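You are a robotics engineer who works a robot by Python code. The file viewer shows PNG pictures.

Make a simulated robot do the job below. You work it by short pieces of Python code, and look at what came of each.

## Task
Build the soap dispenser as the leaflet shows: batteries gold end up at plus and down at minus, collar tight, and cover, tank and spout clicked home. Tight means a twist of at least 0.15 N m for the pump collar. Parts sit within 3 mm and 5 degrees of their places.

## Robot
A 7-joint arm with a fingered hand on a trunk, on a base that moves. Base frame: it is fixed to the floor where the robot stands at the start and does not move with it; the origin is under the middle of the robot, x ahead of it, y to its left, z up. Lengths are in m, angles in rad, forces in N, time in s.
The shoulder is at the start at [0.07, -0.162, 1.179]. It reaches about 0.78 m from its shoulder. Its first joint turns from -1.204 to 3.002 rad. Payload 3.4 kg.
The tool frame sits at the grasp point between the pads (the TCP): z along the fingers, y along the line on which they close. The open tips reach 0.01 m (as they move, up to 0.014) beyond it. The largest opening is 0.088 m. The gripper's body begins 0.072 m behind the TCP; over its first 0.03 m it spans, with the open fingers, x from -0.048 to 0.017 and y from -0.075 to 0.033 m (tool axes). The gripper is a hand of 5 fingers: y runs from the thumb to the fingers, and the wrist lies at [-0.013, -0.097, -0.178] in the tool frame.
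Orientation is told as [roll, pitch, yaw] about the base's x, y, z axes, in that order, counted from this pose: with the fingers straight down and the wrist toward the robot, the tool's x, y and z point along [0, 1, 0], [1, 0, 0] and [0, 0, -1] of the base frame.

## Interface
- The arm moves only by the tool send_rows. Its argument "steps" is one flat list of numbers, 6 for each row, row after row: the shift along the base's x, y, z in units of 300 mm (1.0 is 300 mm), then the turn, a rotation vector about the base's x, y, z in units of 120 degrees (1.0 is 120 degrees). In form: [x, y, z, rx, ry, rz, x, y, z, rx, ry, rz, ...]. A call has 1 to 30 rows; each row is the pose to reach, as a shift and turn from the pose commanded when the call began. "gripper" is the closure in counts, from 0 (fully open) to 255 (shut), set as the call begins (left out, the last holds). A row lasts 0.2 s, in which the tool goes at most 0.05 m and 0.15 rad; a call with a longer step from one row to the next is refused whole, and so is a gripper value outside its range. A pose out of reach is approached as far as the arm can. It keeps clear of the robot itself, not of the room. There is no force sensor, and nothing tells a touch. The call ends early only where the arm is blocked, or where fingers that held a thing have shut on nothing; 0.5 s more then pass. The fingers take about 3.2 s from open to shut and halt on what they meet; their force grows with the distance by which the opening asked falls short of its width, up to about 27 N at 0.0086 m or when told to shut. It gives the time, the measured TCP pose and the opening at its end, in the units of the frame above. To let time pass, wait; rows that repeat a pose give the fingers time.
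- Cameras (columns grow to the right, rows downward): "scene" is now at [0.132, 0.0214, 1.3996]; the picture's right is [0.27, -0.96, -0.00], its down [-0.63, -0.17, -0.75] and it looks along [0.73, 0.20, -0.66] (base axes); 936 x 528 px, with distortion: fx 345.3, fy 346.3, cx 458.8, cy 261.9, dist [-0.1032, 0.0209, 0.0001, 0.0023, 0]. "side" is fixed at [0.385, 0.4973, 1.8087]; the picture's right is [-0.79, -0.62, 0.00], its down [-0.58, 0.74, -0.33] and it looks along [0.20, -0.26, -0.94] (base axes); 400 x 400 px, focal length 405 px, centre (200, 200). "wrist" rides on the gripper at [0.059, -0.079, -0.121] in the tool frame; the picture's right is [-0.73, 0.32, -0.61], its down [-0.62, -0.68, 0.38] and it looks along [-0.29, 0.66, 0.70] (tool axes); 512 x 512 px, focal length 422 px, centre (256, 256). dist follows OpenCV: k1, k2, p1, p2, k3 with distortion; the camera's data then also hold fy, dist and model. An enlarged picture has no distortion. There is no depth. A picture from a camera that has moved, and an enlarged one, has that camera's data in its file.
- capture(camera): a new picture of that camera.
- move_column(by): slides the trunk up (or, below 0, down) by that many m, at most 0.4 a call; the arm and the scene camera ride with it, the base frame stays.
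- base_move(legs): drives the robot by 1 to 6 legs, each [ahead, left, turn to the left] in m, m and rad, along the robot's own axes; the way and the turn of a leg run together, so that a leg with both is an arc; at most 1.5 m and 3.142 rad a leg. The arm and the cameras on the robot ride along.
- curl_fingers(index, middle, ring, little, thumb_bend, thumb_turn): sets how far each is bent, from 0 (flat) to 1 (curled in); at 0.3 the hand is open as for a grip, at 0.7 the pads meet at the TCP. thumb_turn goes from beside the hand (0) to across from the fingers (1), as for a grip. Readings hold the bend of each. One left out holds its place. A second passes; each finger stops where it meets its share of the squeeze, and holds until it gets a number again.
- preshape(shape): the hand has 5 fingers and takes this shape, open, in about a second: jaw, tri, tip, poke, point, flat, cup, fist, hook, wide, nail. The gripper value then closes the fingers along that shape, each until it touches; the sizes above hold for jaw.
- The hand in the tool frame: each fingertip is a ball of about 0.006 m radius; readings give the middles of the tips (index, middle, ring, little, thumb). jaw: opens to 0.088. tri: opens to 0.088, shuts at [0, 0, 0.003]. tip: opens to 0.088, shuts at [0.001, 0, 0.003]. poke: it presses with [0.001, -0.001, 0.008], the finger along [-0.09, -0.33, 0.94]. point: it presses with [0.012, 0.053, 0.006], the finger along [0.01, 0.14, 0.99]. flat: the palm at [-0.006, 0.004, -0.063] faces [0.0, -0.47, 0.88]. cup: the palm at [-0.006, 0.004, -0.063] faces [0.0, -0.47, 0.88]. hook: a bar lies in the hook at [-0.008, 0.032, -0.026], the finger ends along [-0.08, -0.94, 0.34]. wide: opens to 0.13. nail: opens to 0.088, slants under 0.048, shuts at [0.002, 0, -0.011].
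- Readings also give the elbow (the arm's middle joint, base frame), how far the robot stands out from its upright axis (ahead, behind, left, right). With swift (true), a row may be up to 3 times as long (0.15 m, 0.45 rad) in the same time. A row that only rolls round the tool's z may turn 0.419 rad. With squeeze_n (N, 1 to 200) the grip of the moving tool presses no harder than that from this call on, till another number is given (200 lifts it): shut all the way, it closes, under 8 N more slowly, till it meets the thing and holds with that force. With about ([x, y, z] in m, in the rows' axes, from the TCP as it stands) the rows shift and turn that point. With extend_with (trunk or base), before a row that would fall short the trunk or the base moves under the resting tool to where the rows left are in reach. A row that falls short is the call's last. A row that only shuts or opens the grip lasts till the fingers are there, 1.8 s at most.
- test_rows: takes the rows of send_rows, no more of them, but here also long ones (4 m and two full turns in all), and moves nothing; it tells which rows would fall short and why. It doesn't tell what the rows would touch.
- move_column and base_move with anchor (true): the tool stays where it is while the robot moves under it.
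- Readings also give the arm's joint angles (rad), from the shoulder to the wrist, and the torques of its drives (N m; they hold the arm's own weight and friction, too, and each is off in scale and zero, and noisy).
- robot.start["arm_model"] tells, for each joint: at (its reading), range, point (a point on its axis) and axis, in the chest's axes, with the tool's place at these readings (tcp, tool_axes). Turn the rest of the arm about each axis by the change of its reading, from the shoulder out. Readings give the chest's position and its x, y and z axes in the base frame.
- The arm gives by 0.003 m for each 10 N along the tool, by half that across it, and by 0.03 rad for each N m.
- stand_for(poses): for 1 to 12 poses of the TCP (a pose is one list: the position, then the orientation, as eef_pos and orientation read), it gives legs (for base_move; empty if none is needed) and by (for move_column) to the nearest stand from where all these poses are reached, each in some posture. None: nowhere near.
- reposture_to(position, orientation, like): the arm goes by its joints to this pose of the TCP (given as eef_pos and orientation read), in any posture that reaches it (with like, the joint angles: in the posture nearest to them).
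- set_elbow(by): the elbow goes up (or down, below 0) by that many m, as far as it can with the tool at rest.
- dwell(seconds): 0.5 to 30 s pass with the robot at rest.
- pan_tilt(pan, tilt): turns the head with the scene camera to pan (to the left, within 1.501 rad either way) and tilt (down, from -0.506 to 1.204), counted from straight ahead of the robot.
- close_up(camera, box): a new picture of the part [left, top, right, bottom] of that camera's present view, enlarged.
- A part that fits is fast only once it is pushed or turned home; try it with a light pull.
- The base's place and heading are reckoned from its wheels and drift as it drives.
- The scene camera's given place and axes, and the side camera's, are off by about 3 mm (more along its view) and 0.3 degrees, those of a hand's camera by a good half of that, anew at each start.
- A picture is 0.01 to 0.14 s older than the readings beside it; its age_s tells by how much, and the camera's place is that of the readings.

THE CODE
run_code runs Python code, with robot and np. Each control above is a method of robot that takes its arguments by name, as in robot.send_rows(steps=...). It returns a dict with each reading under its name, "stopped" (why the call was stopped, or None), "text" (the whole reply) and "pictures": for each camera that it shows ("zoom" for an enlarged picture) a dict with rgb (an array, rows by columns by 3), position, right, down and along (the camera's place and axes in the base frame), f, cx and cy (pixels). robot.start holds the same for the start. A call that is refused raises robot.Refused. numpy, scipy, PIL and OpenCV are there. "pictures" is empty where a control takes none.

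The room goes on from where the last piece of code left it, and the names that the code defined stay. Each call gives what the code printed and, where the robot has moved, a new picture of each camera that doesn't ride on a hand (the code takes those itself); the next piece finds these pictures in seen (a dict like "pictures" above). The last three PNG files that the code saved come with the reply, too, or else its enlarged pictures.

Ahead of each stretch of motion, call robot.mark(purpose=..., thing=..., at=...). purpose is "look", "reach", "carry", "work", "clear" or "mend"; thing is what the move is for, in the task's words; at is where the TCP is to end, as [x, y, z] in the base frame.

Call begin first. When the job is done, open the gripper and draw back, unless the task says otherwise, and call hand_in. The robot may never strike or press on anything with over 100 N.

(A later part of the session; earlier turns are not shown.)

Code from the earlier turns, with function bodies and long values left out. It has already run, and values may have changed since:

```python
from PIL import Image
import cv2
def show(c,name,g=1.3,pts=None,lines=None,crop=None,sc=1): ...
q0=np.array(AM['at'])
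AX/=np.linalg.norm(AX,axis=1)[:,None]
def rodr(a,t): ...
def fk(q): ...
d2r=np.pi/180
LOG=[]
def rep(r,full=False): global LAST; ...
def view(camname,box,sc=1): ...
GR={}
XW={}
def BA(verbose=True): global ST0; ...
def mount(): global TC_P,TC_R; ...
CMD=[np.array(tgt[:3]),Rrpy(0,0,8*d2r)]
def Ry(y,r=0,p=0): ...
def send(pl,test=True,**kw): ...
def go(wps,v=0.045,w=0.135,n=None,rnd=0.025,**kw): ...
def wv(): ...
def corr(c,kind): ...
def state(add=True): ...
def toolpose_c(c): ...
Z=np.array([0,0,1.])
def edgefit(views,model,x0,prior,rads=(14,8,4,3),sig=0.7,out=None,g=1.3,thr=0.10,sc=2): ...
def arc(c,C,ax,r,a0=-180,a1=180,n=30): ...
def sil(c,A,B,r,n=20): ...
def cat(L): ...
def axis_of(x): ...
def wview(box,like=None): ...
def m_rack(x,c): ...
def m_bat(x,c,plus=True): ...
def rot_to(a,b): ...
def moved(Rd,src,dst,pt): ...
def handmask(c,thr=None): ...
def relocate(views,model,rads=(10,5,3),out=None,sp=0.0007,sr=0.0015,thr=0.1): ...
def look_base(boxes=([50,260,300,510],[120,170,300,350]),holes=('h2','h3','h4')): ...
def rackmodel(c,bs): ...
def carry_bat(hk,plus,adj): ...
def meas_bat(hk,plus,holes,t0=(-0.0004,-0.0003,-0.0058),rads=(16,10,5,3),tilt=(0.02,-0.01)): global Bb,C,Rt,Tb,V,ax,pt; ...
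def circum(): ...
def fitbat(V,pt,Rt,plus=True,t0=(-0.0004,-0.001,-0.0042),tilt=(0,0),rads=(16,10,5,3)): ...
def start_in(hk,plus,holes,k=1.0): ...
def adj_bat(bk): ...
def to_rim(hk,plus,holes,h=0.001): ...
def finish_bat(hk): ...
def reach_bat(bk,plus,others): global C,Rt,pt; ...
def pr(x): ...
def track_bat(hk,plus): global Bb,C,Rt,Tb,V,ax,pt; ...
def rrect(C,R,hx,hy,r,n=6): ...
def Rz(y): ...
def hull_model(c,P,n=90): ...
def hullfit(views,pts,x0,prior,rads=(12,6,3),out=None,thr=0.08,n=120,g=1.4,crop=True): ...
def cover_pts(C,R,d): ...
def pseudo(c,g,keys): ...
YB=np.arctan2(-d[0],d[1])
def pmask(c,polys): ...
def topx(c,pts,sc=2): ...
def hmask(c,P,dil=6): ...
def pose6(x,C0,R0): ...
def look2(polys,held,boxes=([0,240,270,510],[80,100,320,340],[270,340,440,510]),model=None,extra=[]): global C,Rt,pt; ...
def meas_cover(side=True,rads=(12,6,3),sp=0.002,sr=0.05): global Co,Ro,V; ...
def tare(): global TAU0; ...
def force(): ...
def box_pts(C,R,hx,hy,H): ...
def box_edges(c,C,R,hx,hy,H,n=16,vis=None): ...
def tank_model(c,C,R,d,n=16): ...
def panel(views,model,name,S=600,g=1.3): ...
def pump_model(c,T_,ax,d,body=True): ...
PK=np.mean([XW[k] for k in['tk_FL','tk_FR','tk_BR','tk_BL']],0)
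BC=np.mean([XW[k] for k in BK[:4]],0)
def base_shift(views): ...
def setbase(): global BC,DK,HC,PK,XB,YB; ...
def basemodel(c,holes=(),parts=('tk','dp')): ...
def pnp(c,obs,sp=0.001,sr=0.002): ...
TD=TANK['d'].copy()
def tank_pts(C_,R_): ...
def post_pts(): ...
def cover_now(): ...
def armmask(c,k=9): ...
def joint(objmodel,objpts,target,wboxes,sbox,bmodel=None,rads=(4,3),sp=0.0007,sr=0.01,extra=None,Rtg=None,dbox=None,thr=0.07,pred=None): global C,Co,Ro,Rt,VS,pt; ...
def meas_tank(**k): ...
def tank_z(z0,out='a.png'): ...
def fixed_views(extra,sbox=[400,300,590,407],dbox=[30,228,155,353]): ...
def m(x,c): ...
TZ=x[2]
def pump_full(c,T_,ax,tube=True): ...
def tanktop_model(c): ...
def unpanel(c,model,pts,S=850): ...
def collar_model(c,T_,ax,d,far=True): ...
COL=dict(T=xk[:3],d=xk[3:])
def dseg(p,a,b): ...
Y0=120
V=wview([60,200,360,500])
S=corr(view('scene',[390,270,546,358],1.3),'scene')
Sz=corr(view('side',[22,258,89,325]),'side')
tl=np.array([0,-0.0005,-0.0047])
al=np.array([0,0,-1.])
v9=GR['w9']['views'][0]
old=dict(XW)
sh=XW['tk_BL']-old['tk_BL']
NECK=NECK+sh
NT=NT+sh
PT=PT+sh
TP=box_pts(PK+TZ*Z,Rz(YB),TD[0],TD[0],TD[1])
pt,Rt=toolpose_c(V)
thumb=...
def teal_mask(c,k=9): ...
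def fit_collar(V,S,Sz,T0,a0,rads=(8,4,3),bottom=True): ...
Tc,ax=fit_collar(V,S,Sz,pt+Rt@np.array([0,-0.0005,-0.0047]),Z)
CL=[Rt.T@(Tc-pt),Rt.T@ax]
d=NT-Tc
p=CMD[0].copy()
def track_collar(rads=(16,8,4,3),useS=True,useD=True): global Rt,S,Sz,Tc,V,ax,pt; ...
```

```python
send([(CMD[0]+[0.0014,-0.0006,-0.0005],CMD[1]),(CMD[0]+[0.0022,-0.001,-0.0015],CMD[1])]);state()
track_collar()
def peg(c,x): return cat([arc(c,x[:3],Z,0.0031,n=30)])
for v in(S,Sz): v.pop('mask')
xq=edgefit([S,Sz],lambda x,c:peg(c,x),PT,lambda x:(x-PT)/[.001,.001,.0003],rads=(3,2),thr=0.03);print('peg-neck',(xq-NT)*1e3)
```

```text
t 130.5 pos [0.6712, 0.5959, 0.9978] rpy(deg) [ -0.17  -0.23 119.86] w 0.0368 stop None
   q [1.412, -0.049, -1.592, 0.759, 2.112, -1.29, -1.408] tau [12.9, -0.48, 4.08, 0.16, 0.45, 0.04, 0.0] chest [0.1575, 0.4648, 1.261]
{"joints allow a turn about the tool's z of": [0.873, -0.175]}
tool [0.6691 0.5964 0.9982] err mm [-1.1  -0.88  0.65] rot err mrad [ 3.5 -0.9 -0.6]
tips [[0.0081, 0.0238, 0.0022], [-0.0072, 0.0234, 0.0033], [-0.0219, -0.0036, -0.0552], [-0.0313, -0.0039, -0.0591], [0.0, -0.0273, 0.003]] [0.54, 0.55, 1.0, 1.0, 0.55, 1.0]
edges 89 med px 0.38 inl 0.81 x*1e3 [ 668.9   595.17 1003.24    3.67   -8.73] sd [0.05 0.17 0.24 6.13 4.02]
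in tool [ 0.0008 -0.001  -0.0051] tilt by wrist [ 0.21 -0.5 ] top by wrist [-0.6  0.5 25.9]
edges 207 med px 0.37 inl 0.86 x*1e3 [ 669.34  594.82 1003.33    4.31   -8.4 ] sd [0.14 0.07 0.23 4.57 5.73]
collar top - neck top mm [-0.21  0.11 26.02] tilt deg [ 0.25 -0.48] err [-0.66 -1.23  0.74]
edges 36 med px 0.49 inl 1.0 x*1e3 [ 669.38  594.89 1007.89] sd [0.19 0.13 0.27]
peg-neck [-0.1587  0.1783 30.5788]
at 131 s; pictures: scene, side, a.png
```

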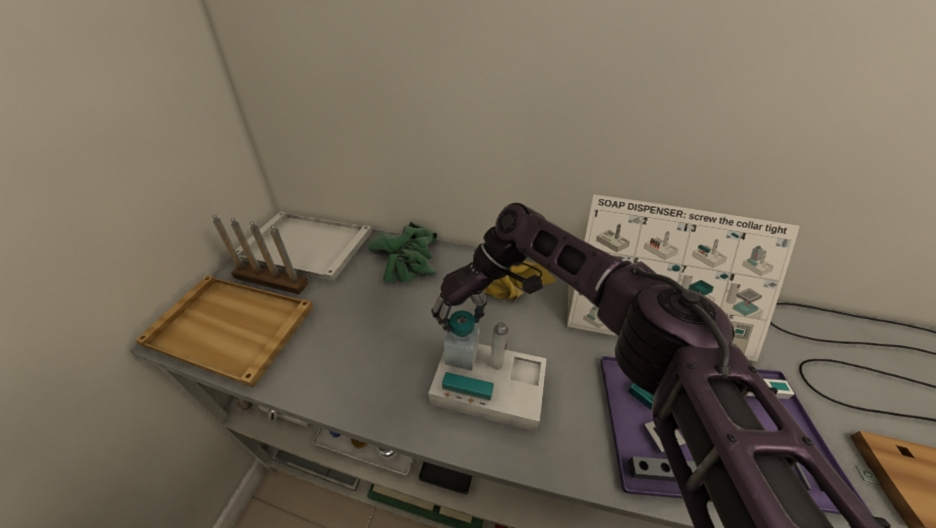

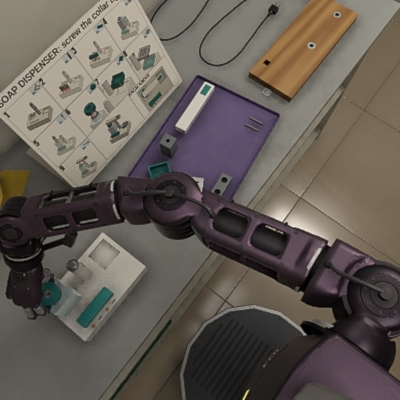

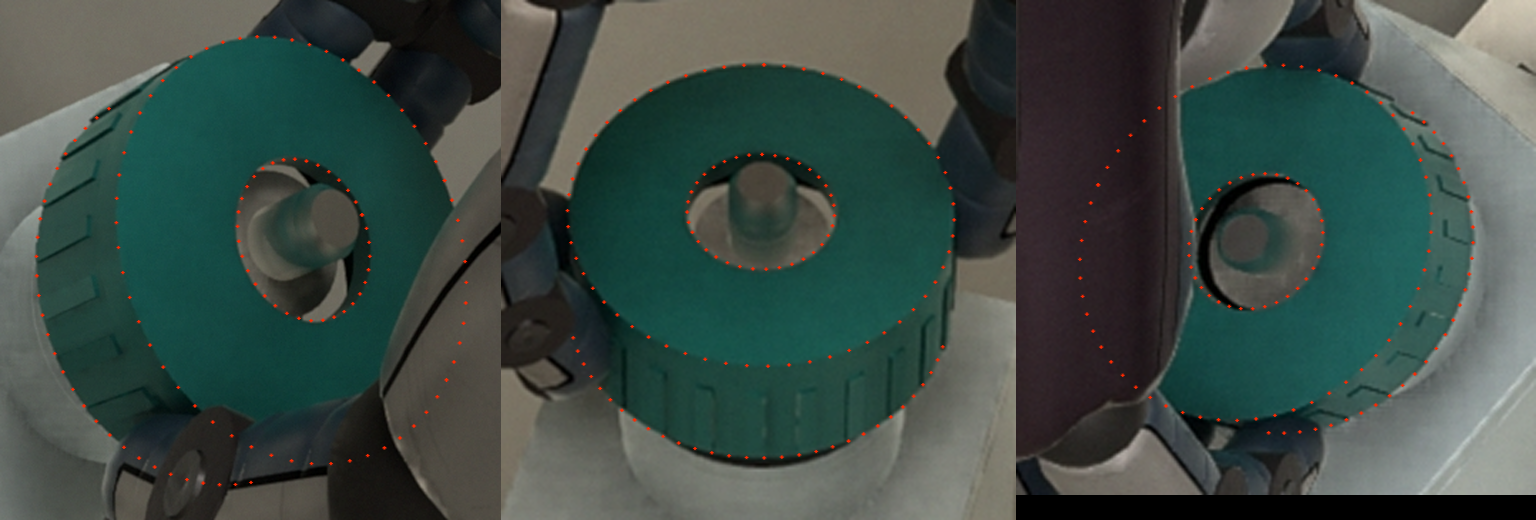

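```python
tare();p=CMD[0].copy()
send([(p-[0,0,d],CMD[1]) for d in(0.0015,0.0035,0.006,0.009)]);state();w=force()
track_collar()
if abs(w[2])<3 and Tc[2]-NT[2]<0.0185:
    p=CMD[0]-np.r_[(Tc-NT)[:2]*0.6,0];D=Tc[2]-NT[2]-0.008
    send([(p-[0,0,D*s],CMD[1]) for s in(0.3,0.6,0.85,1)]);state();w=force()
    track_collar()
```

```text
t 131.6 pos [0.6702, 0.5968, 0.99] rpy(deg) [ -0.17  -0.11 119.86] w 0.0365 stop None
   q [1.393, -0.058, -1.592, 0.738, 2.103, -1.285, -1.426] tau [12.65, -0.75, 3.97, -0.04, 0.46, 0.0, 0.0] chest [0.1575, 0.4649, 1.261]
{"joints allow a turn about the tool's z of": [0.873, -0.175]}
tool [0.6699 0.5966 0.9884] err mm [-0.3  -0.77 -0.09] rot err mrad [ 3.8 -3.7 -2.2]
tips [[0.0081, 0.0238, 0.0022], [-0.0072, 0.0234, 0.0033], [-0.0219, -0.0036, -0.0552], [-0.0313, -0.0039, -0.0591], [0.0, -0.0273, 0.003]] [0.54, 0.55, 1.0, 1.0, 0.54, 1.0]
force by hand N [ 0.4 -0.1 -0.5] moment [0.03 0.11 0.03]
edges 83 med px 0.38 inl 0.81 x*1e3 [669.59 595.27 993.29   6.04 -10.94] sd [0.05 0.18 0.26 6.22 4.1 ]
in tool [ 0.0009 -0.001  -0.0049] tilt by wrist [ 0.35 -0.63] top by wrist [ 0.   0.6 16. ]
edges 206 med px 0.41 inl 0.86 x*1e3 [669.14 595.07 994.49   8.67 -10.16] sd [0.14 0.07 0.24 4.59 5.86]
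collar top - neck top mm [-0.4   0.37 17.18] tilt deg [ 0.5  -0.58] err [-0.75 -0.96  1.12]
t 132.7 pos [0.6701, 0.5966, 0.9841] rpy(deg) [ -0.29  -0.23 119.86] w 0.0373 stop None
   q [1.381, -0.072, -1.588, 0.703, 2.098, -1.29, -1.447] tau [8.74, -1.2, 1.87, -0.1, -0.23, 0.31, -0.09] chest [0.1557, 0.4646, 1.2604]
{"joints allow a turn about the tool's z of": [0.873, 0.0]}
tool [0.6693 0.5961 0.9841] err mm [-1.12 -1.03  4.82] rot err mrad [ 3.1 -3.7 -1.4]
tips [[0.0081, 0.0238, 0.0022], [-0.0079, 0.0233, 0.002], [-0.0219, -0.0036, -0.0552], [-0.0313, -0.0039, -0.0591], [-0.0005, -0.0264, 0.0017]] [0.54, 0.55, 1.0, 1.0, 0.55, 1.0]
force by hand N [ 0.7  2.2 -9.9] moment [-0.02  0.06  0.03]
edges 81 med px 0.48 inl 0.9 x*1e3 [668.76 595.08 989.83  11.83  -3.04] sd [0.05 0.2  0.29 6.17 4.22]
in tool [ 0.0009 -0.0006 -0.0057] tilt by wrist [ 0.68 -0.17] top by wrist [-0.8  0.4 12.5]
edges 200 med px 0.46 inl 0.85 x*1e3 [669.62 594.68 990.38   8.31  -2.44] sd [0.15 0.07 0.24 4.79 5.92]
collar top - neck top mm [ 0.07 -0.03 13.07] tilt deg [ 0.48 -0.14] err [-0.26 -1.43  5.37]
at 133 s; pictures: scene, side, a.png
```

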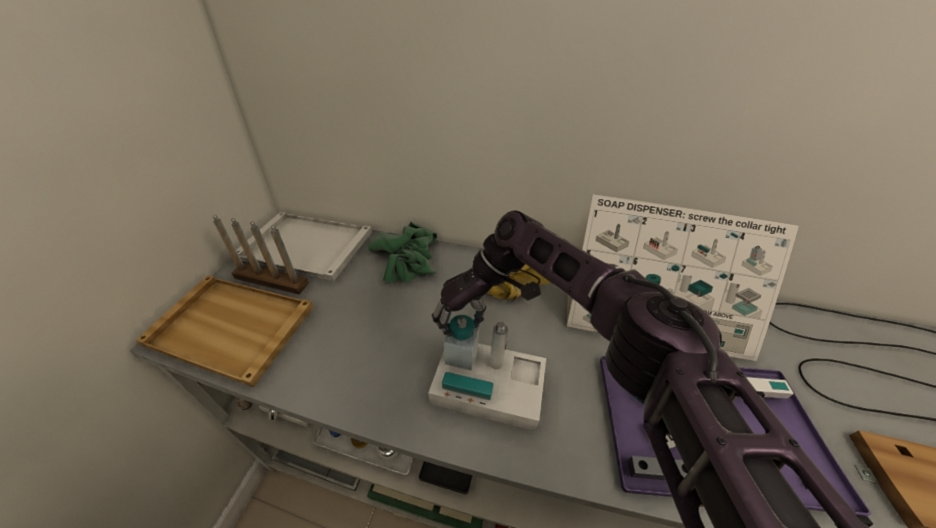

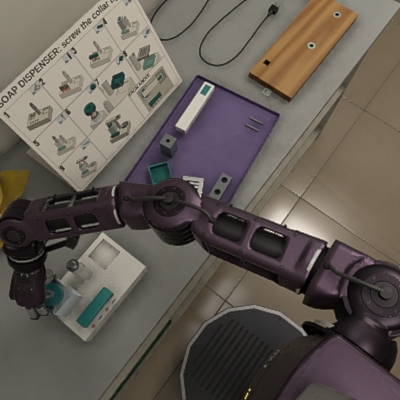

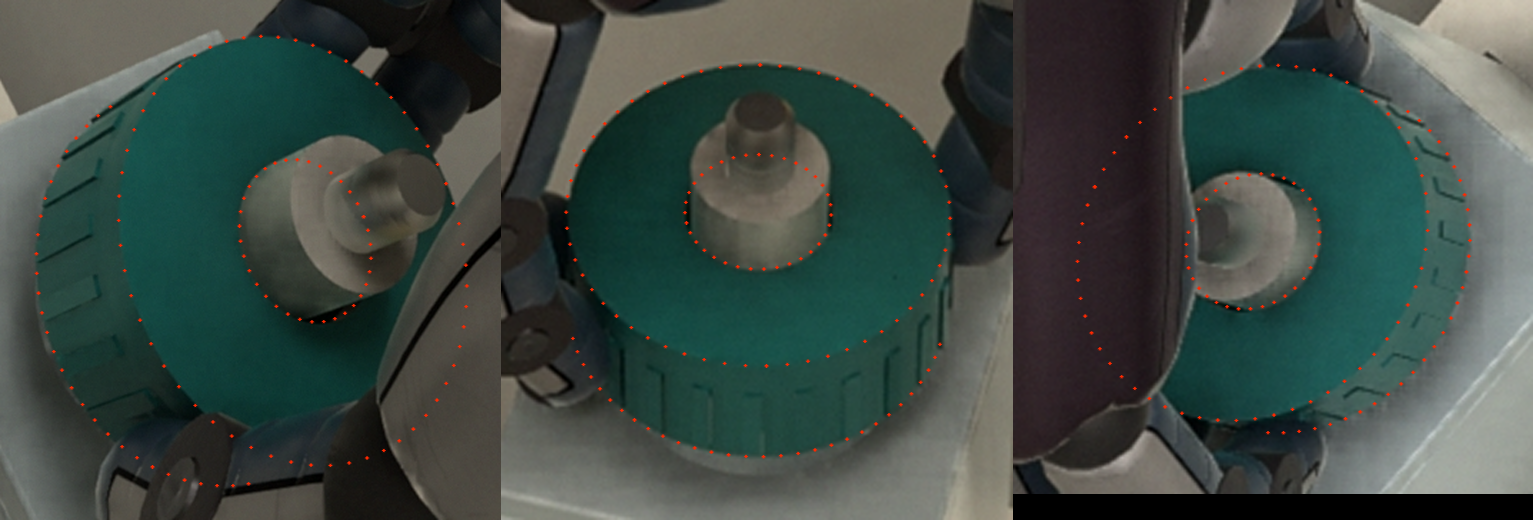

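```python
robot.mark(purpose='work',thing='screw the collar tight',at=[float(NT[0]),float(NT[1]),0.979])
OFF=np.array([0.0009,-0.001,0])
def spose(y,z,off=None):
    R=Ry(y);s=np.clip(y/120,0,1);b=np.array([-0.0002,0.0003])*(1-s)+np.array([0.0005,0.0008])*s
    return np.r_[NT[:2]+b-(R@(OFF if off is None else off))[:2],z],R
def stroke(y0,y1,z0,z1,step=7.8,off=None,**kw):
    N=2
    def prof(N): k=np.arange(N);u=np.minimum(1,np.minimum((k+1)/2.0,(N-k)/2.2));return u/u.sum()
    while prof(N).max()*abs(y1-y0)>step: N+=1
    s=np.cumsum(prof(N));return send([spose(y0+(y1-y0)*a,z0+(z1-z0)*a,off) for a in s],**kw)
def base_check():
    Sd=corr(view('side',[30,228,155,353]),'side');Sd['mask']=armmask(Sd,6)
    Sc=corr(view('scene',[400,325,590,432]),'scene');Sc['mask']=armmask(Sc,8)
    for v in(Sd,Sc):
        for P in [tank_pts(PK+TZ*Z,Rz(YB)),post_pts(),cover_now()]: v['mask']|=hmask(v,P,4)
    def m(x,c):
        P,Tn=basemodel(c,());return (P-BC)@Rz(x[2]).T+BC+[x[0],x[1],0],Tn
    print('base moved (mm, mm, mrad):',end=' ');return edgefit([Sd,Sc],m,np.zeros(3),lambda x:x/[0.01,0.01,0.1],rads=(12,6,3))
stroke(120,40,0.981,0.980);state()
track_collar(useD=False);base_check()
```

```text
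t 135.6 pos [0.67, 0.5949, 0.9849] rpy(deg) [ 0.17 -0.29 39.99] w 0.0355 stop None
   q [1.635, 0.127, -2.0, 1.56, 1.016, -0.731, 1.098] tau [9.26, 0.72, 3.77, -0.43, -0.04, 0.05, 0.06] chest [0.1564, 0.4649, 1.2571]
{"joints allow a turn about the tool's z of": [1.396, -0.349]}
tool [0.6712 0.5956 0.9837] err mm [0.23 0.52 3.73] rot err mrad [ 4.5 -3.  -0.1]
tips [[0.0069, 0.0239, 0.0029], [-0.008, 0.0229, 0.0034], [-0.0219, -0.0036, -0.0552], [-0.0313, -0.0039, -0.0591], [-0.0006, -0.0269, 0.0034]] [0.54, 0.55, 1.0, 1.0, 0.56, 1.0]
edges 80 med px 0.49 inl 0.9 x*1e3 [670.76 595.07 989.16  -0.43 -14.56] sd [0.19 0.07 0.28 4.1  6.59]
in tool [-0.0002 -0.0006 -0.0054] tilt by wrist [-0.02 -0.83] top by wrist [ 1.2  0.4 11.9]
edges 46 med px 0.2 inl 0.87 x*1e3 [670.71 594.91 988.51   1.44 -12.69] sd [1.04 0.38 1.4  7.27 8.93]
collar top - neck top mm [ 1.17  0.2  11.2 ] tilt deg [ 0.08 -0.73] err [0.18 0.36 3.07]
base moved (mm, mm, mrad): edges 320 med px 0.25 inl 1.0 x*1e3 [-0.05  0.04  1.2 ] sd [0.06 0.05 0.88]
at 136 s; pictures: scene, side, a.png
```

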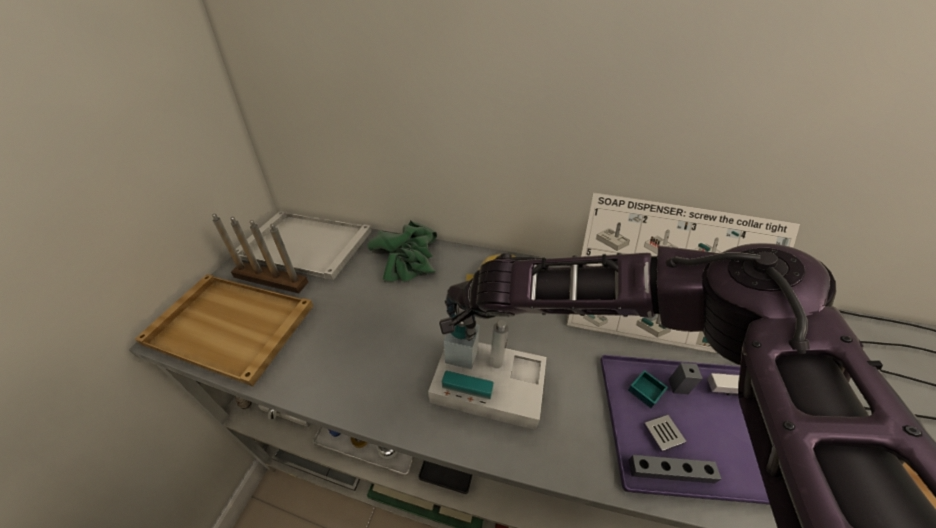

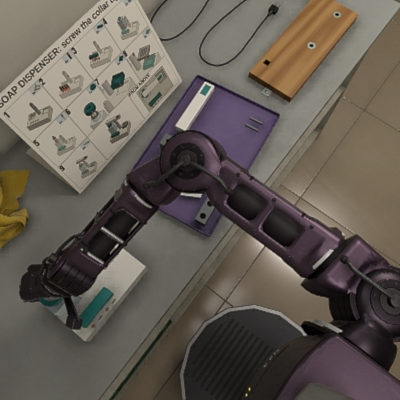

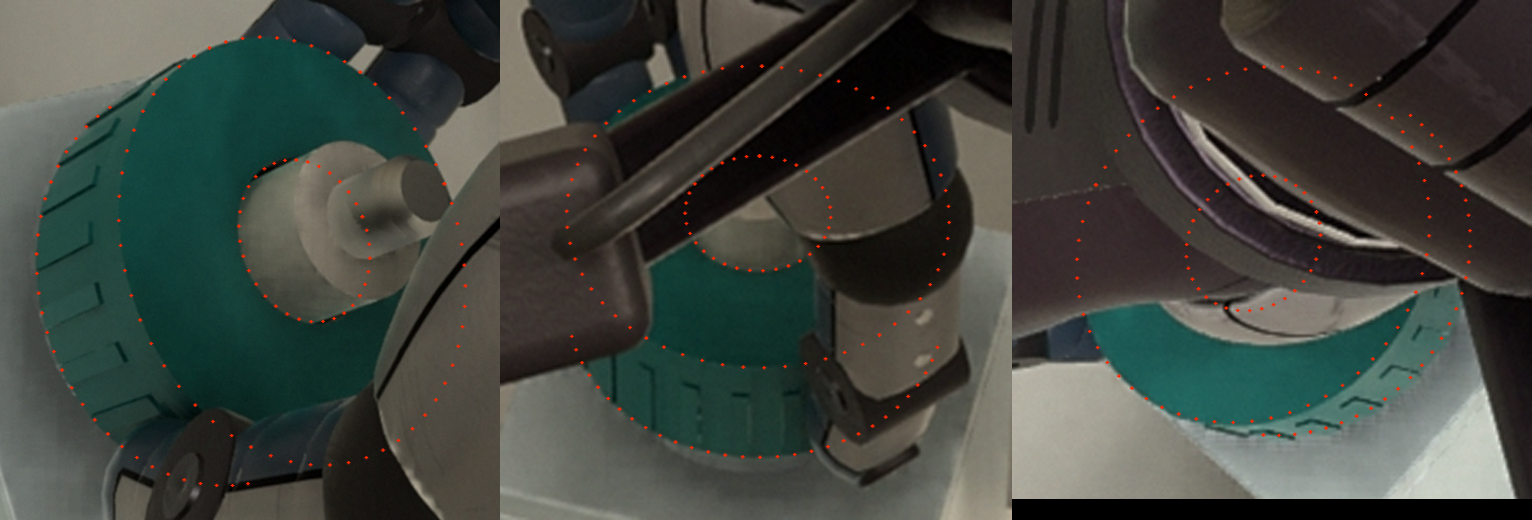

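```python
OFF=np.array([0.0005,-0.0008,0])
stroke(40,-45,0.980,0.979);state()
track_collar(useS=False,useD=False);base_check()
```

```text
t 138.5 pos [0.6677, 0.5939, 0.9825] rpy(deg) [  0.34  -0.11 -45.09] w 0.0359 stop None
   q [1.717, -0.363, -2.211, 1.124, 1.492, -1.419, 2.295] tau [8.06, 0.31, 2.63, -1.02, 0.52, 0.22, 0.03] chest [0.1557, 0.4667, 1.2594]
{"joints allow a turn about the tool's z of": [0.0, -1.745]}
tool [0.6702 0.5932 0.9829] err mm [ 0.62 -0.92  3.89] rot err mrad [ 1.7 -3.8 -3.4]
tips [[0.008, 0.0238, 0.0028], [-0.0069, 0.0235, 0.0031], [-0.0219, -0.0036, -0.0552], [-0.0313, -0.0039, -0.0591], [0.0004, -0.0266, 0.0022]] [0.54, 0.55, 1.0, 1.0, 0.55, 1.0]
edges 76 med px 0.39 inl 0.88 x*1e3 [670.51 593.9  989.08 -12.2   -0.58] sd [0.08 0.19 0.3  6.63 4.09]
in tool [ 0.0008 -0.0003 -0.0062] tilt by wrist [-0.7  -0.03] top by wrist [ 1.  -0.8 11.8]
collar top - neck top mm [ 0.97 -0.81 11.77] tilt deg [-0.7  -0.03] err [ 0.62 -0.92  3.89]
base moved (mm, mm, mrad): edges 288 med px 0.26 inl 0.99 x*1e3 [-0.19 -0.1   1.03] sd [0.06 0.05 0.89]
at 139 s; pictures: scene, side, a.png
```

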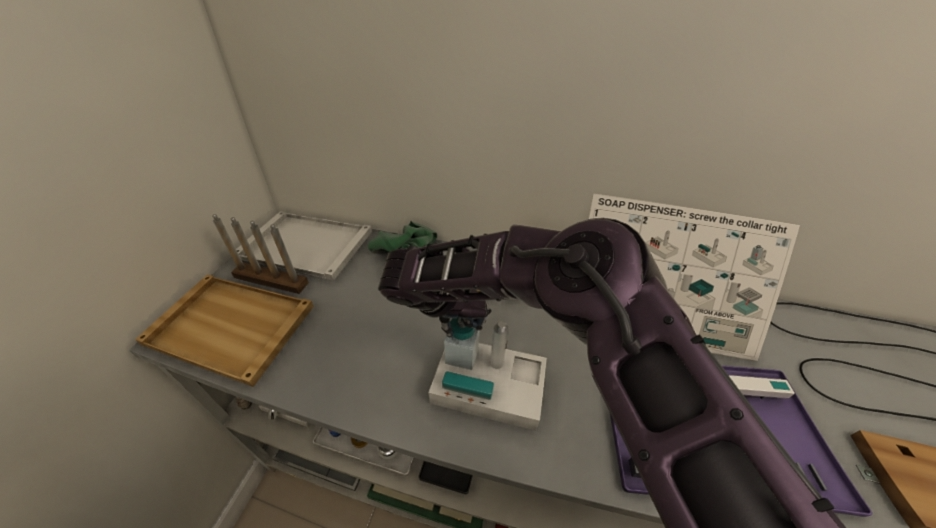

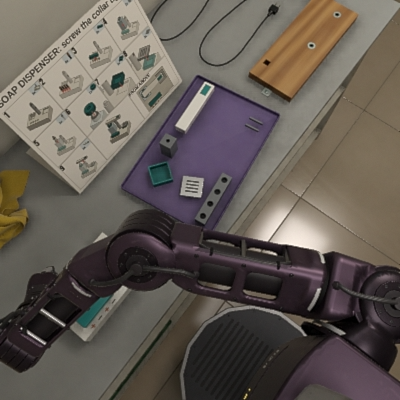

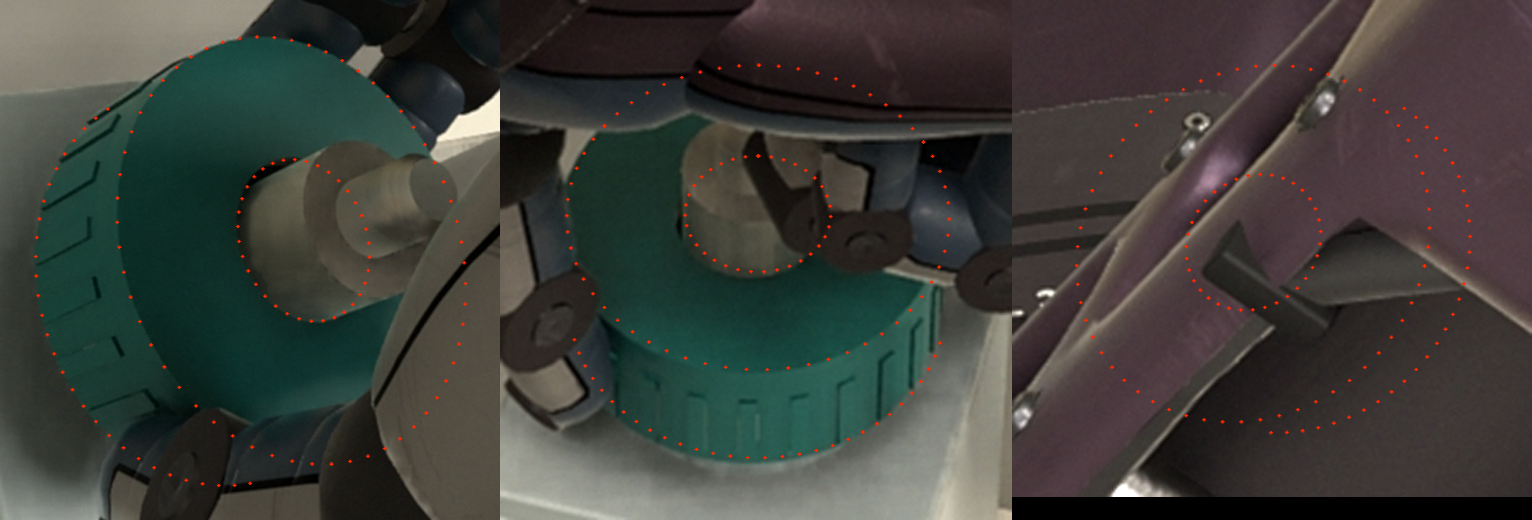

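```python
def collar_z(useS=True,useD=True):
    S=corr(view('scene',[390,295,546,383]),'scene');Sz=corr(view('side',[22,258,89,325]),'side');vs=[v for v,u in((S,useS),(Sz,useD)) if u]
    for v in vs: v['mask']=teal_mask(v,6)
    global CZ
    x=edgefit(vs,lambda x,c:collar_model(c,NT+x[:3],Z,COL['d']),[0,0,CZ],lambda x:np.r_[x[:2]/0.0003],rads=(6,4,3),thr=0.06);CZ=x[2];print('collar top above neck mm',round(CZ*1e3,2))
    V=wview([110,220,330,440])
    panel([V,S,Sz],lambda c:collar_model(c,NT+x[:3],Z,COL['d']),'a.png',S=520,g=1.6);return V
CZ=0.0112
send([spose(-45,0.982)]*5,gripper=80,test=False)
stroke(-45,115,0.982,0.9825,step=8.4,off=np.zeros(3));state();tare()
V=collar_z()
```

```text
t 140.0 pos [0.6695, 0.5955, 0.9823] rpy(deg) [  0.23   0.   -45.09] w 0.0606 stop None
   q [1.716, -0.365, -2.21, 1.124, 1.492, -1.421, 2.295] tau [11.27, 2.16, 3.15, -2.0, -0.32, -0.27, 0.02] chest [0.1579, 0.4655, 1.2599]
{"joints allow a turn about the tool's z of": [0.0, -1.745]}
t 144.7 pos [0.6704, 0.5946, 0.9822] rpy(deg) [ -0.06  -0.29 114.82] w 0.0606 stop None
   q [1.382, -0.009, -1.588, 0.831, 2.073, -1.21, -1.316] tau [13.5, 0.18, 3.92, 0.31, 0.38, 0.18, 0.07] chest [0.1575, 0.4643, 1.2585]
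{"joints allow a turn about the tool's z of": [0.698, -0.175]}
tool [0.6696 0.5952 0.9819] err mm [-0.43 -0.25 -0.58] rot err mrad [ 3.8  2.5 -0.9]
tips [[0.0077, 0.0362, 0.0042], [-0.0069, 0.0367, 0.0028], [-0.0214, -0.0064, -0.0471], [-0.0311, -0.0077, -0.0519], [0.0005, -0.0367, 0.0019]] [0.42, 0.42, 0.95, 0.96, 0.43, 0.99]
edges 189 med px 0.45 inl 0.86 x*1e3 [ 0.1  -0.16 11.83] sd [0.14 0.07 0.23]
collar top above neck mm 11.83
at 145 s; pictures: scene, side, a.png
```

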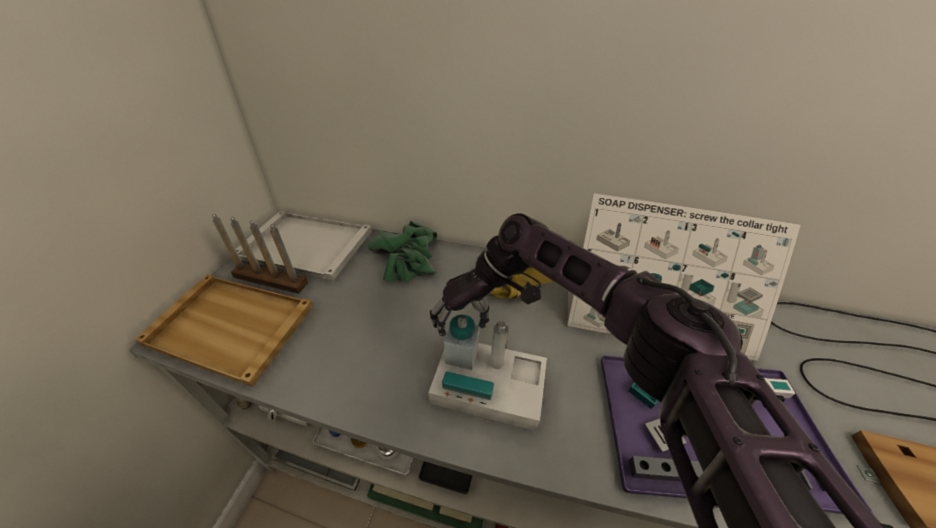

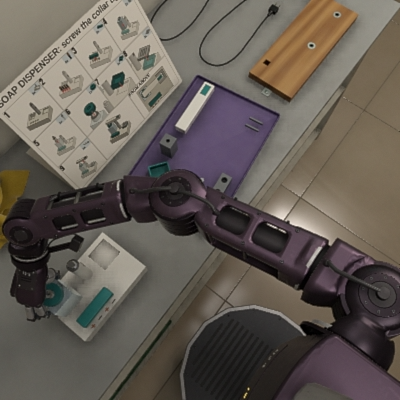

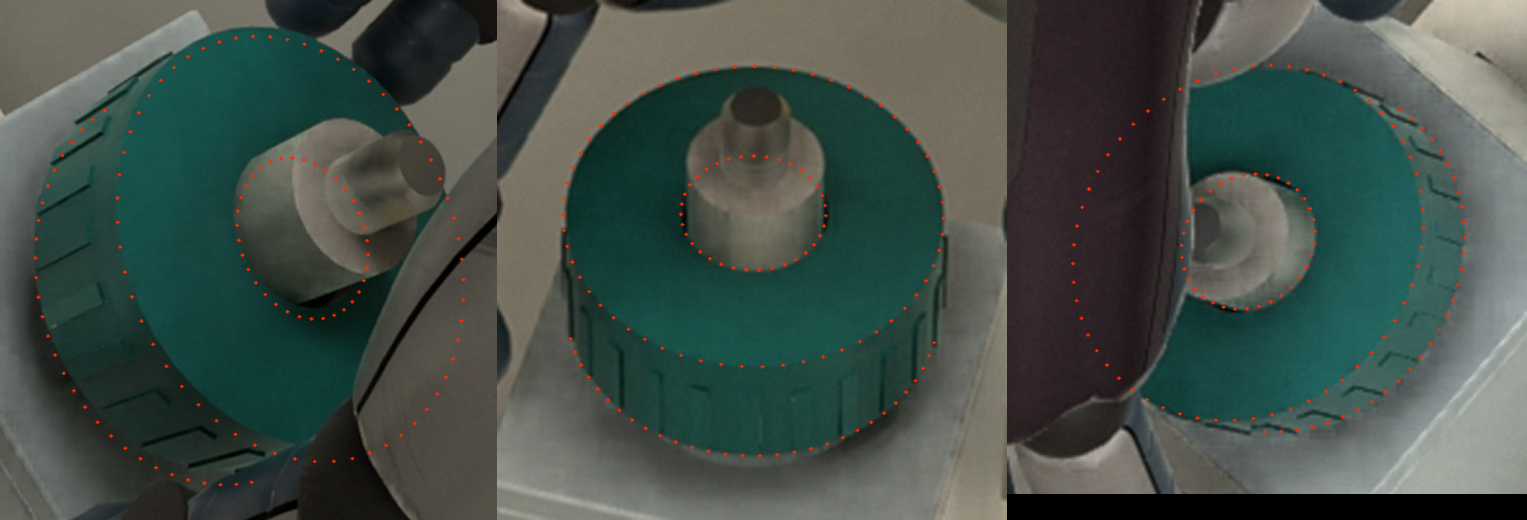

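```python
def gregr(q):
    R=np.eye(3);Rs=[];ax=[]
    for i in range(7): ax.append(R@AX[i]);R=R@rodr(AX[i],q[i]-q0[i]);Rs.append(R)
    Y=np.zeros((7,28))
    for i in range(7):
        for j in range(i,7): Y[i,3*j:3*j+3]=np.cross(Z,ax[i])@Rs[j]
        Y[i,21+i]=1
    return Y
def fitgrav():
    global GW,GS
    Q=np.array([l['joint angles'] for l in LOG]);TT=np.array([l['joint torques'] for l in LOG]);Y=np.array([gregr(q) for q in Q]);tt=np.array([l['time'] for l in LOG])
    ok=np.ones(len(Q),bool)
    for a,b in CONTACT: ok&=~((tt>=a)&(tt<=b))
    GW=[];GS=[]
    for i in range(7):
        A=Y[ok,i];w=np.linalg.solve(A.T@A+0.02*np.eye(28),A.T@TT[ok,i]);GW.append(w);GS.append(np.std(TT[ok,i]-A@w))
    GS=np.array(GS);print('resid',GS,ok.sum())
CONTACT=[(19.9,21.4),(34.8,36.3),(49.2,50.8),(63,64.6),(71.4,71.6),(77.6,80.1),(88.1,88.3),(96.9,99.7),(106.7,106.9),(132.6,138.6)]
fitgrav()
def wrench(l=None,pr=True):
    l=l or LAST;q=np.array(l['joint angles']);Y=gregr(q);dt=np.array(l['joint torques'])-np.array([Y[i]@GW[i] for i in range(7)]);J=fk(q)[2]
    A=np.vstack([J.T/GS[:,None],np.diag([0,0,0,1/.12,1/.12,0.5])]);w=np.linalg.lstsq(A,np.r_[dt/GS,np.zeros(6)],rcond=None)[0];sd=np.sqrt(np.diag(np.linalg.inv(A.T@A)))
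    if pr: print('t',l['time'],'F',np.round(w[:3],1),'Mz %.3f +- %.3f'%(w[5],sd[5]))
    return w
for l in LOG[-7:]: wrench(l)
OFF=np.array([0.0003,-0.0004,0])
send([spose(115,0.9835)]*7,gripper=255,squeeze_n=11,test=False);wrench();Va=wview([110,220,330,440])
stroke(115,30,0.9825,0.9805);state();wrench();base_check()
Vb=wview([110,220,330,440])
def pair(a,b,name='a.png'): Image.fromarray(np.clip(cv2.resize(np.hstack([a['img'][80:460,100:440],b['img'][80:460,100:440]]),None,fx=2,fy=2,interpolation=cv2.INTER_CUBIC)*1.9,0,255).astype(np.uint8)).save(name)
pair(Va,Vb)
```

```text
resid [0.2451 0.3458 0.1507 0.1454 0.0508 0.0475 0.0308] 47
t 130.5 F [-0.1  0.2 -0. ] Mz 0.075 +- 0.073
t 131.6 F [ 0.1  0.1 -0.3] Mz 0.088 +- 0.072
t 132.7 F [ 0.5  2.2 -9.6] Mz 0.078 +- 0.072
t 135.6 F [ 0.3  0.9 -5.3] Mz -0.043 +- 0.063
t 138.5 F [-0.8  1.1 -6.9] Mz -0.146 +- 0.067
t 140.0 F [ 0.  -0.3  0.1] Mz 0.029 +- 0.067
t 144.7 F [-0.1 -0.2  0.3] Mz -0.059 +- 0.074
t 146.6 pos [0.671, 0.5959, 0.9826] rpy(deg) [ -0.06  -0.29 114.88] w 0.0372 stop None
   q [1.384, -0.012, -1.587, 0.82, 2.073, -1.213, -1.318] tau [13.27, 0.08, 4.01, 0.14, 0.38, 0.03, 0.02] chest [0.1574, 0.4645, 1.2585]
{"joints allow a turn about the tool's z of": [0.698, -0.175]}
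t 146.6 F [-0.1 -0.7  0.4] Mz 0.038 +- 0.073
t 149.6 pos [0.6703, 0.5953, 0.9834] rpy(deg) [ 0.29 -0.57 30.08] w 0.0366 stop None
   q [1.602, 0.115, -1.953, 1.59, 0.913, -0.89, 1.302] tau [10.16, -0.88, 5.11, 0.16, -0.18, 0.44, 0.15] chest [0.1571, 0.4645, 1.2558]
{"joints allow a turn about the tool's z of": [1.222, -0.524]}
tool [0.6716 0.5942 0.9823] err mm [ 1.6  -0.84  1.79] rot err mrad [ 8.7 -8.   2.2]
tips [[0.0072, 0.025, 0.0045], [-0.0084, 0.0246, 0.0035], [-0.0207, -0.0038, -0.0552], [-0.0311, -0.0051, -0.0591], [-0.0015, -0.0269, 0.0031]] [0.53, 0.54, 1.0, 1.0, 0.54, 1.0]
t 149.6 F [-0.8  3.  -2.8] Mz -0.137 +- 0.063
base moved (mm, mm, mrad): edges 311 med px 0.29 inl 0.97 x*1e3 [-0.09 -0.13  0.99] sd [0.06 0.05 0.9 ]
at 150 s; pictures: scene, side, a.png
```

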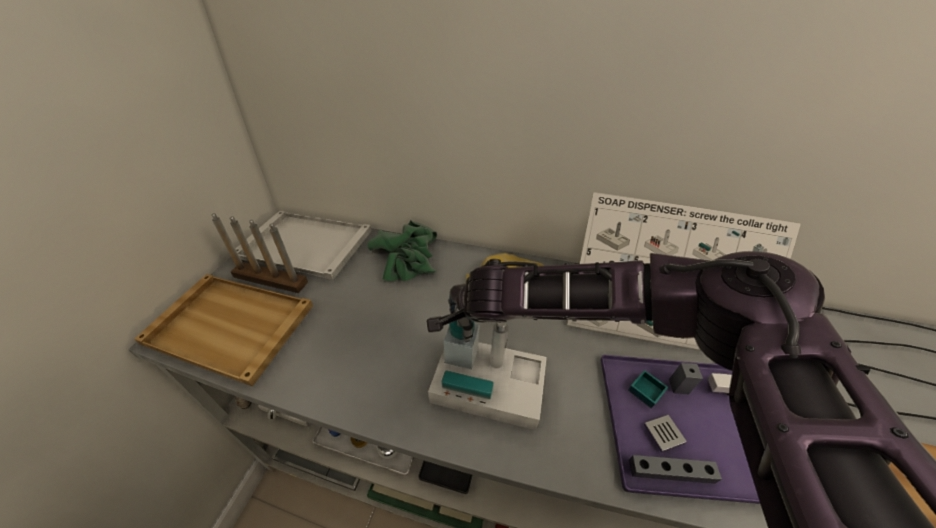

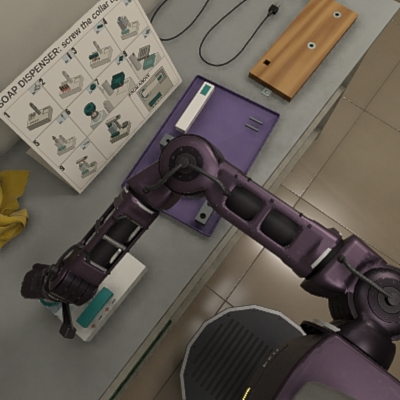

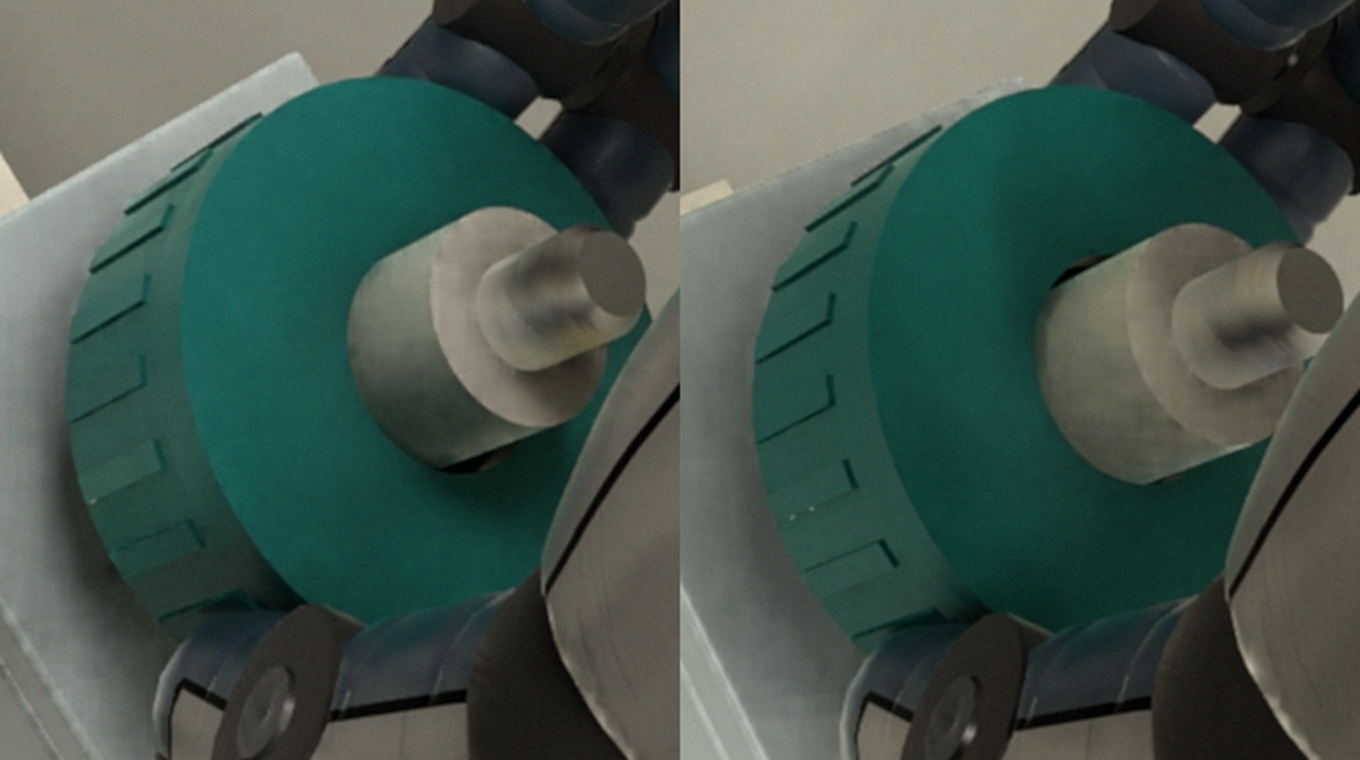

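```python
stroke(30,-5,0.9805,0.9797);state();wrench();base_check()
Vc=wview([110,220,330,440]);pair(Vb,Vc)
```

```text
t 151.2 pos [0.6714, 0.5936, 0.9818] rpy(deg) [ 0.23 -0.29 -4.64] w 0.0366 stop None
   q [1.569, -0.038, -1.913, 1.501, 0.92, -1.33, 1.822] tau [9.85, -0.74, 5.02, -0.18, -0.2, 0.43, 0.14] chest [0.1569, 0.4646, 1.2556]
{"joints allow a turn about the tool's z of": [0.698, -1.047]}
tool [0.6691 0.5946 0.9815] err mm [-0.58 -0.06  1.78] rot err mrad [ 3.1 -6.5  4.3]
tips [[0.0064, 0.0241, 0.0038], [-0.0084, 0.0246, 0.0035], [-0.0213, -0.0028, -0.055], [-0.0311, -0.0051, -0.0591], [-0.0008, -0.027, 0.0036]] [0.53, 0.54, 1.0, 1.0, 0.53, 1.0]
t 151.2 F [-0.1  3.1 -3.2] Mz -0.097 +- 0.067
base moved (mm, mm, mrad): edges 289 med px 0.37 inl 0.98 x*1e3 [ 0.11 -0.23  1.08] sd [0.06 0.05 0.89]
at 151 s; pictures: scene, side, a.png
```

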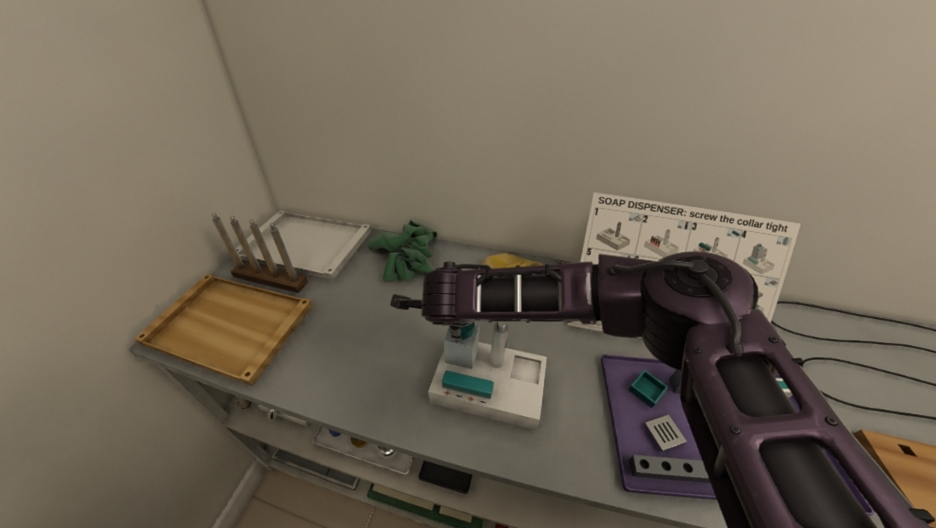

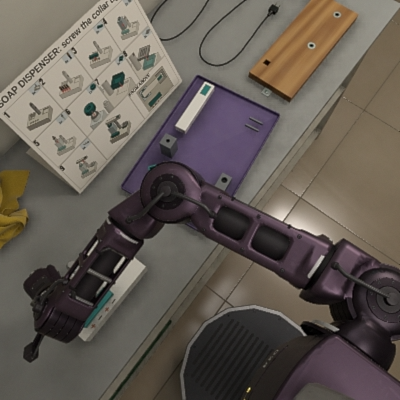

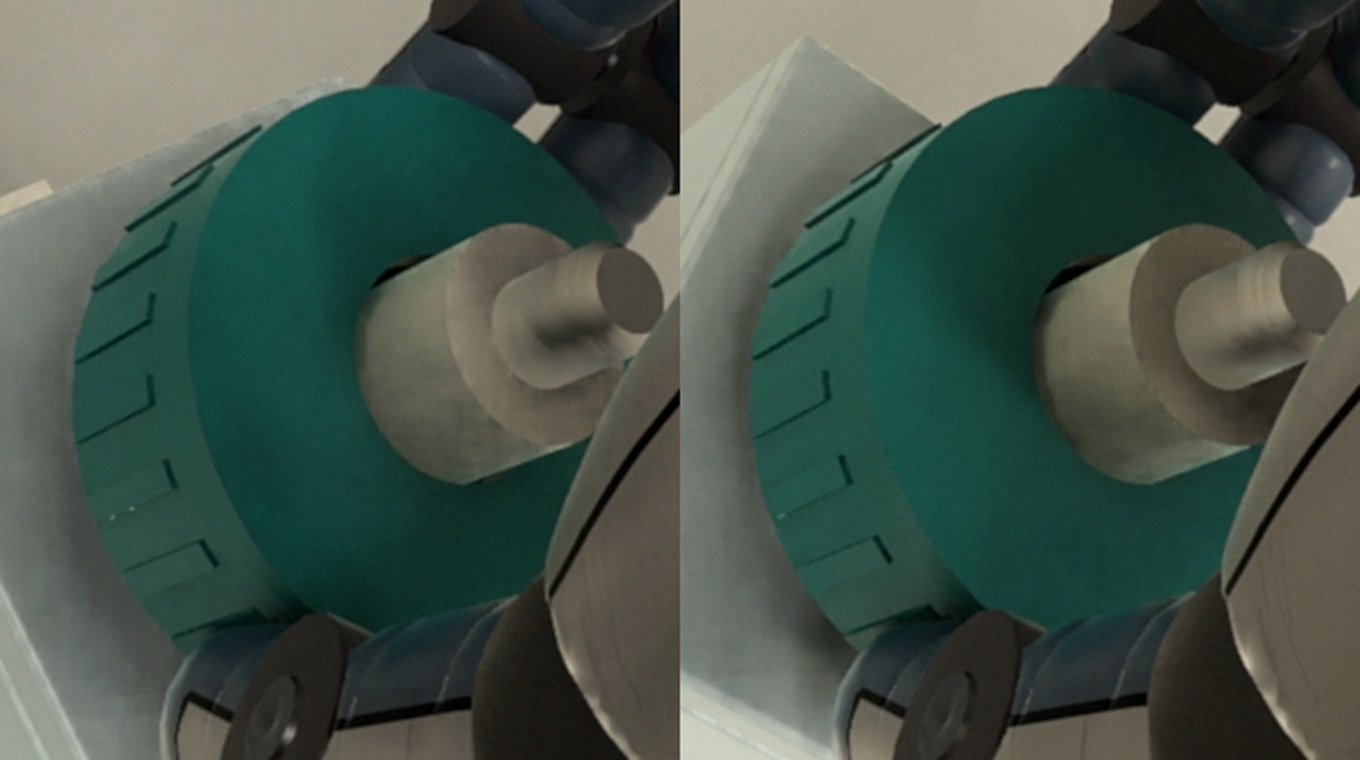

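```python
def spose(y,z,off=None):
    R=Ry(y);s=np.clip(y/120,0,1);b=np.array([-0.0001,-0.0002])*(1-s)+np.array([0.0005,0.0005])*s
    return np.r_[NT[:2]+b-(R@(OFF if off is None else off))[:2],z],R
stroke(-5,-42,0.9797,0.9793);state();wrench();base_check()
Vd=wview([110,220,330,440]);pair(Vc,Vd)
```

```text
t 152.8 pos [0.6693, 0.5932, 0.9814] rpy(deg) [  0.4   -0.46 -41.77] w 0.0365 stop None
   q [1.707, -0.339, -2.19, 1.162, 1.431, -1.41, 2.276] tau [9.62, 1.69, 2.83, -2.2, -0.43, 0.14, 0.11] chest [0.1556, 0.4646, 1.2575]
{"joints allow a turn about the tool's z of": [0.0, -1.571]}
tool [0.6688 0.5938 0.9804] err mm [-0.7  -0.18  1.09] rot err mrad [ 1.  -9.4  5. ]
tips [[0.0064, 0.0241, 0.0038], [-0.0072, 0.0226, 0.003], [-0.0213, -0.0028, -0.055], [-0.0311, -0.0051, -0.0591], [-0.0008, -0.027, 0.0036]] [0.53, 0.54, 1.0, 1.0, 0.53, 1.0]
t 152.8 F [ 2.7  1.3 -4.7] Mz -0.082 +- 0.068
base moved (mm, mm, mrad): edges 291 med px 0.33 inl 0.93 x*1e3 [ 0.11 -0.21  1.11] sd [0.06 0.05 0.88]
at 153 s; pictures: scene, side, a.png
```

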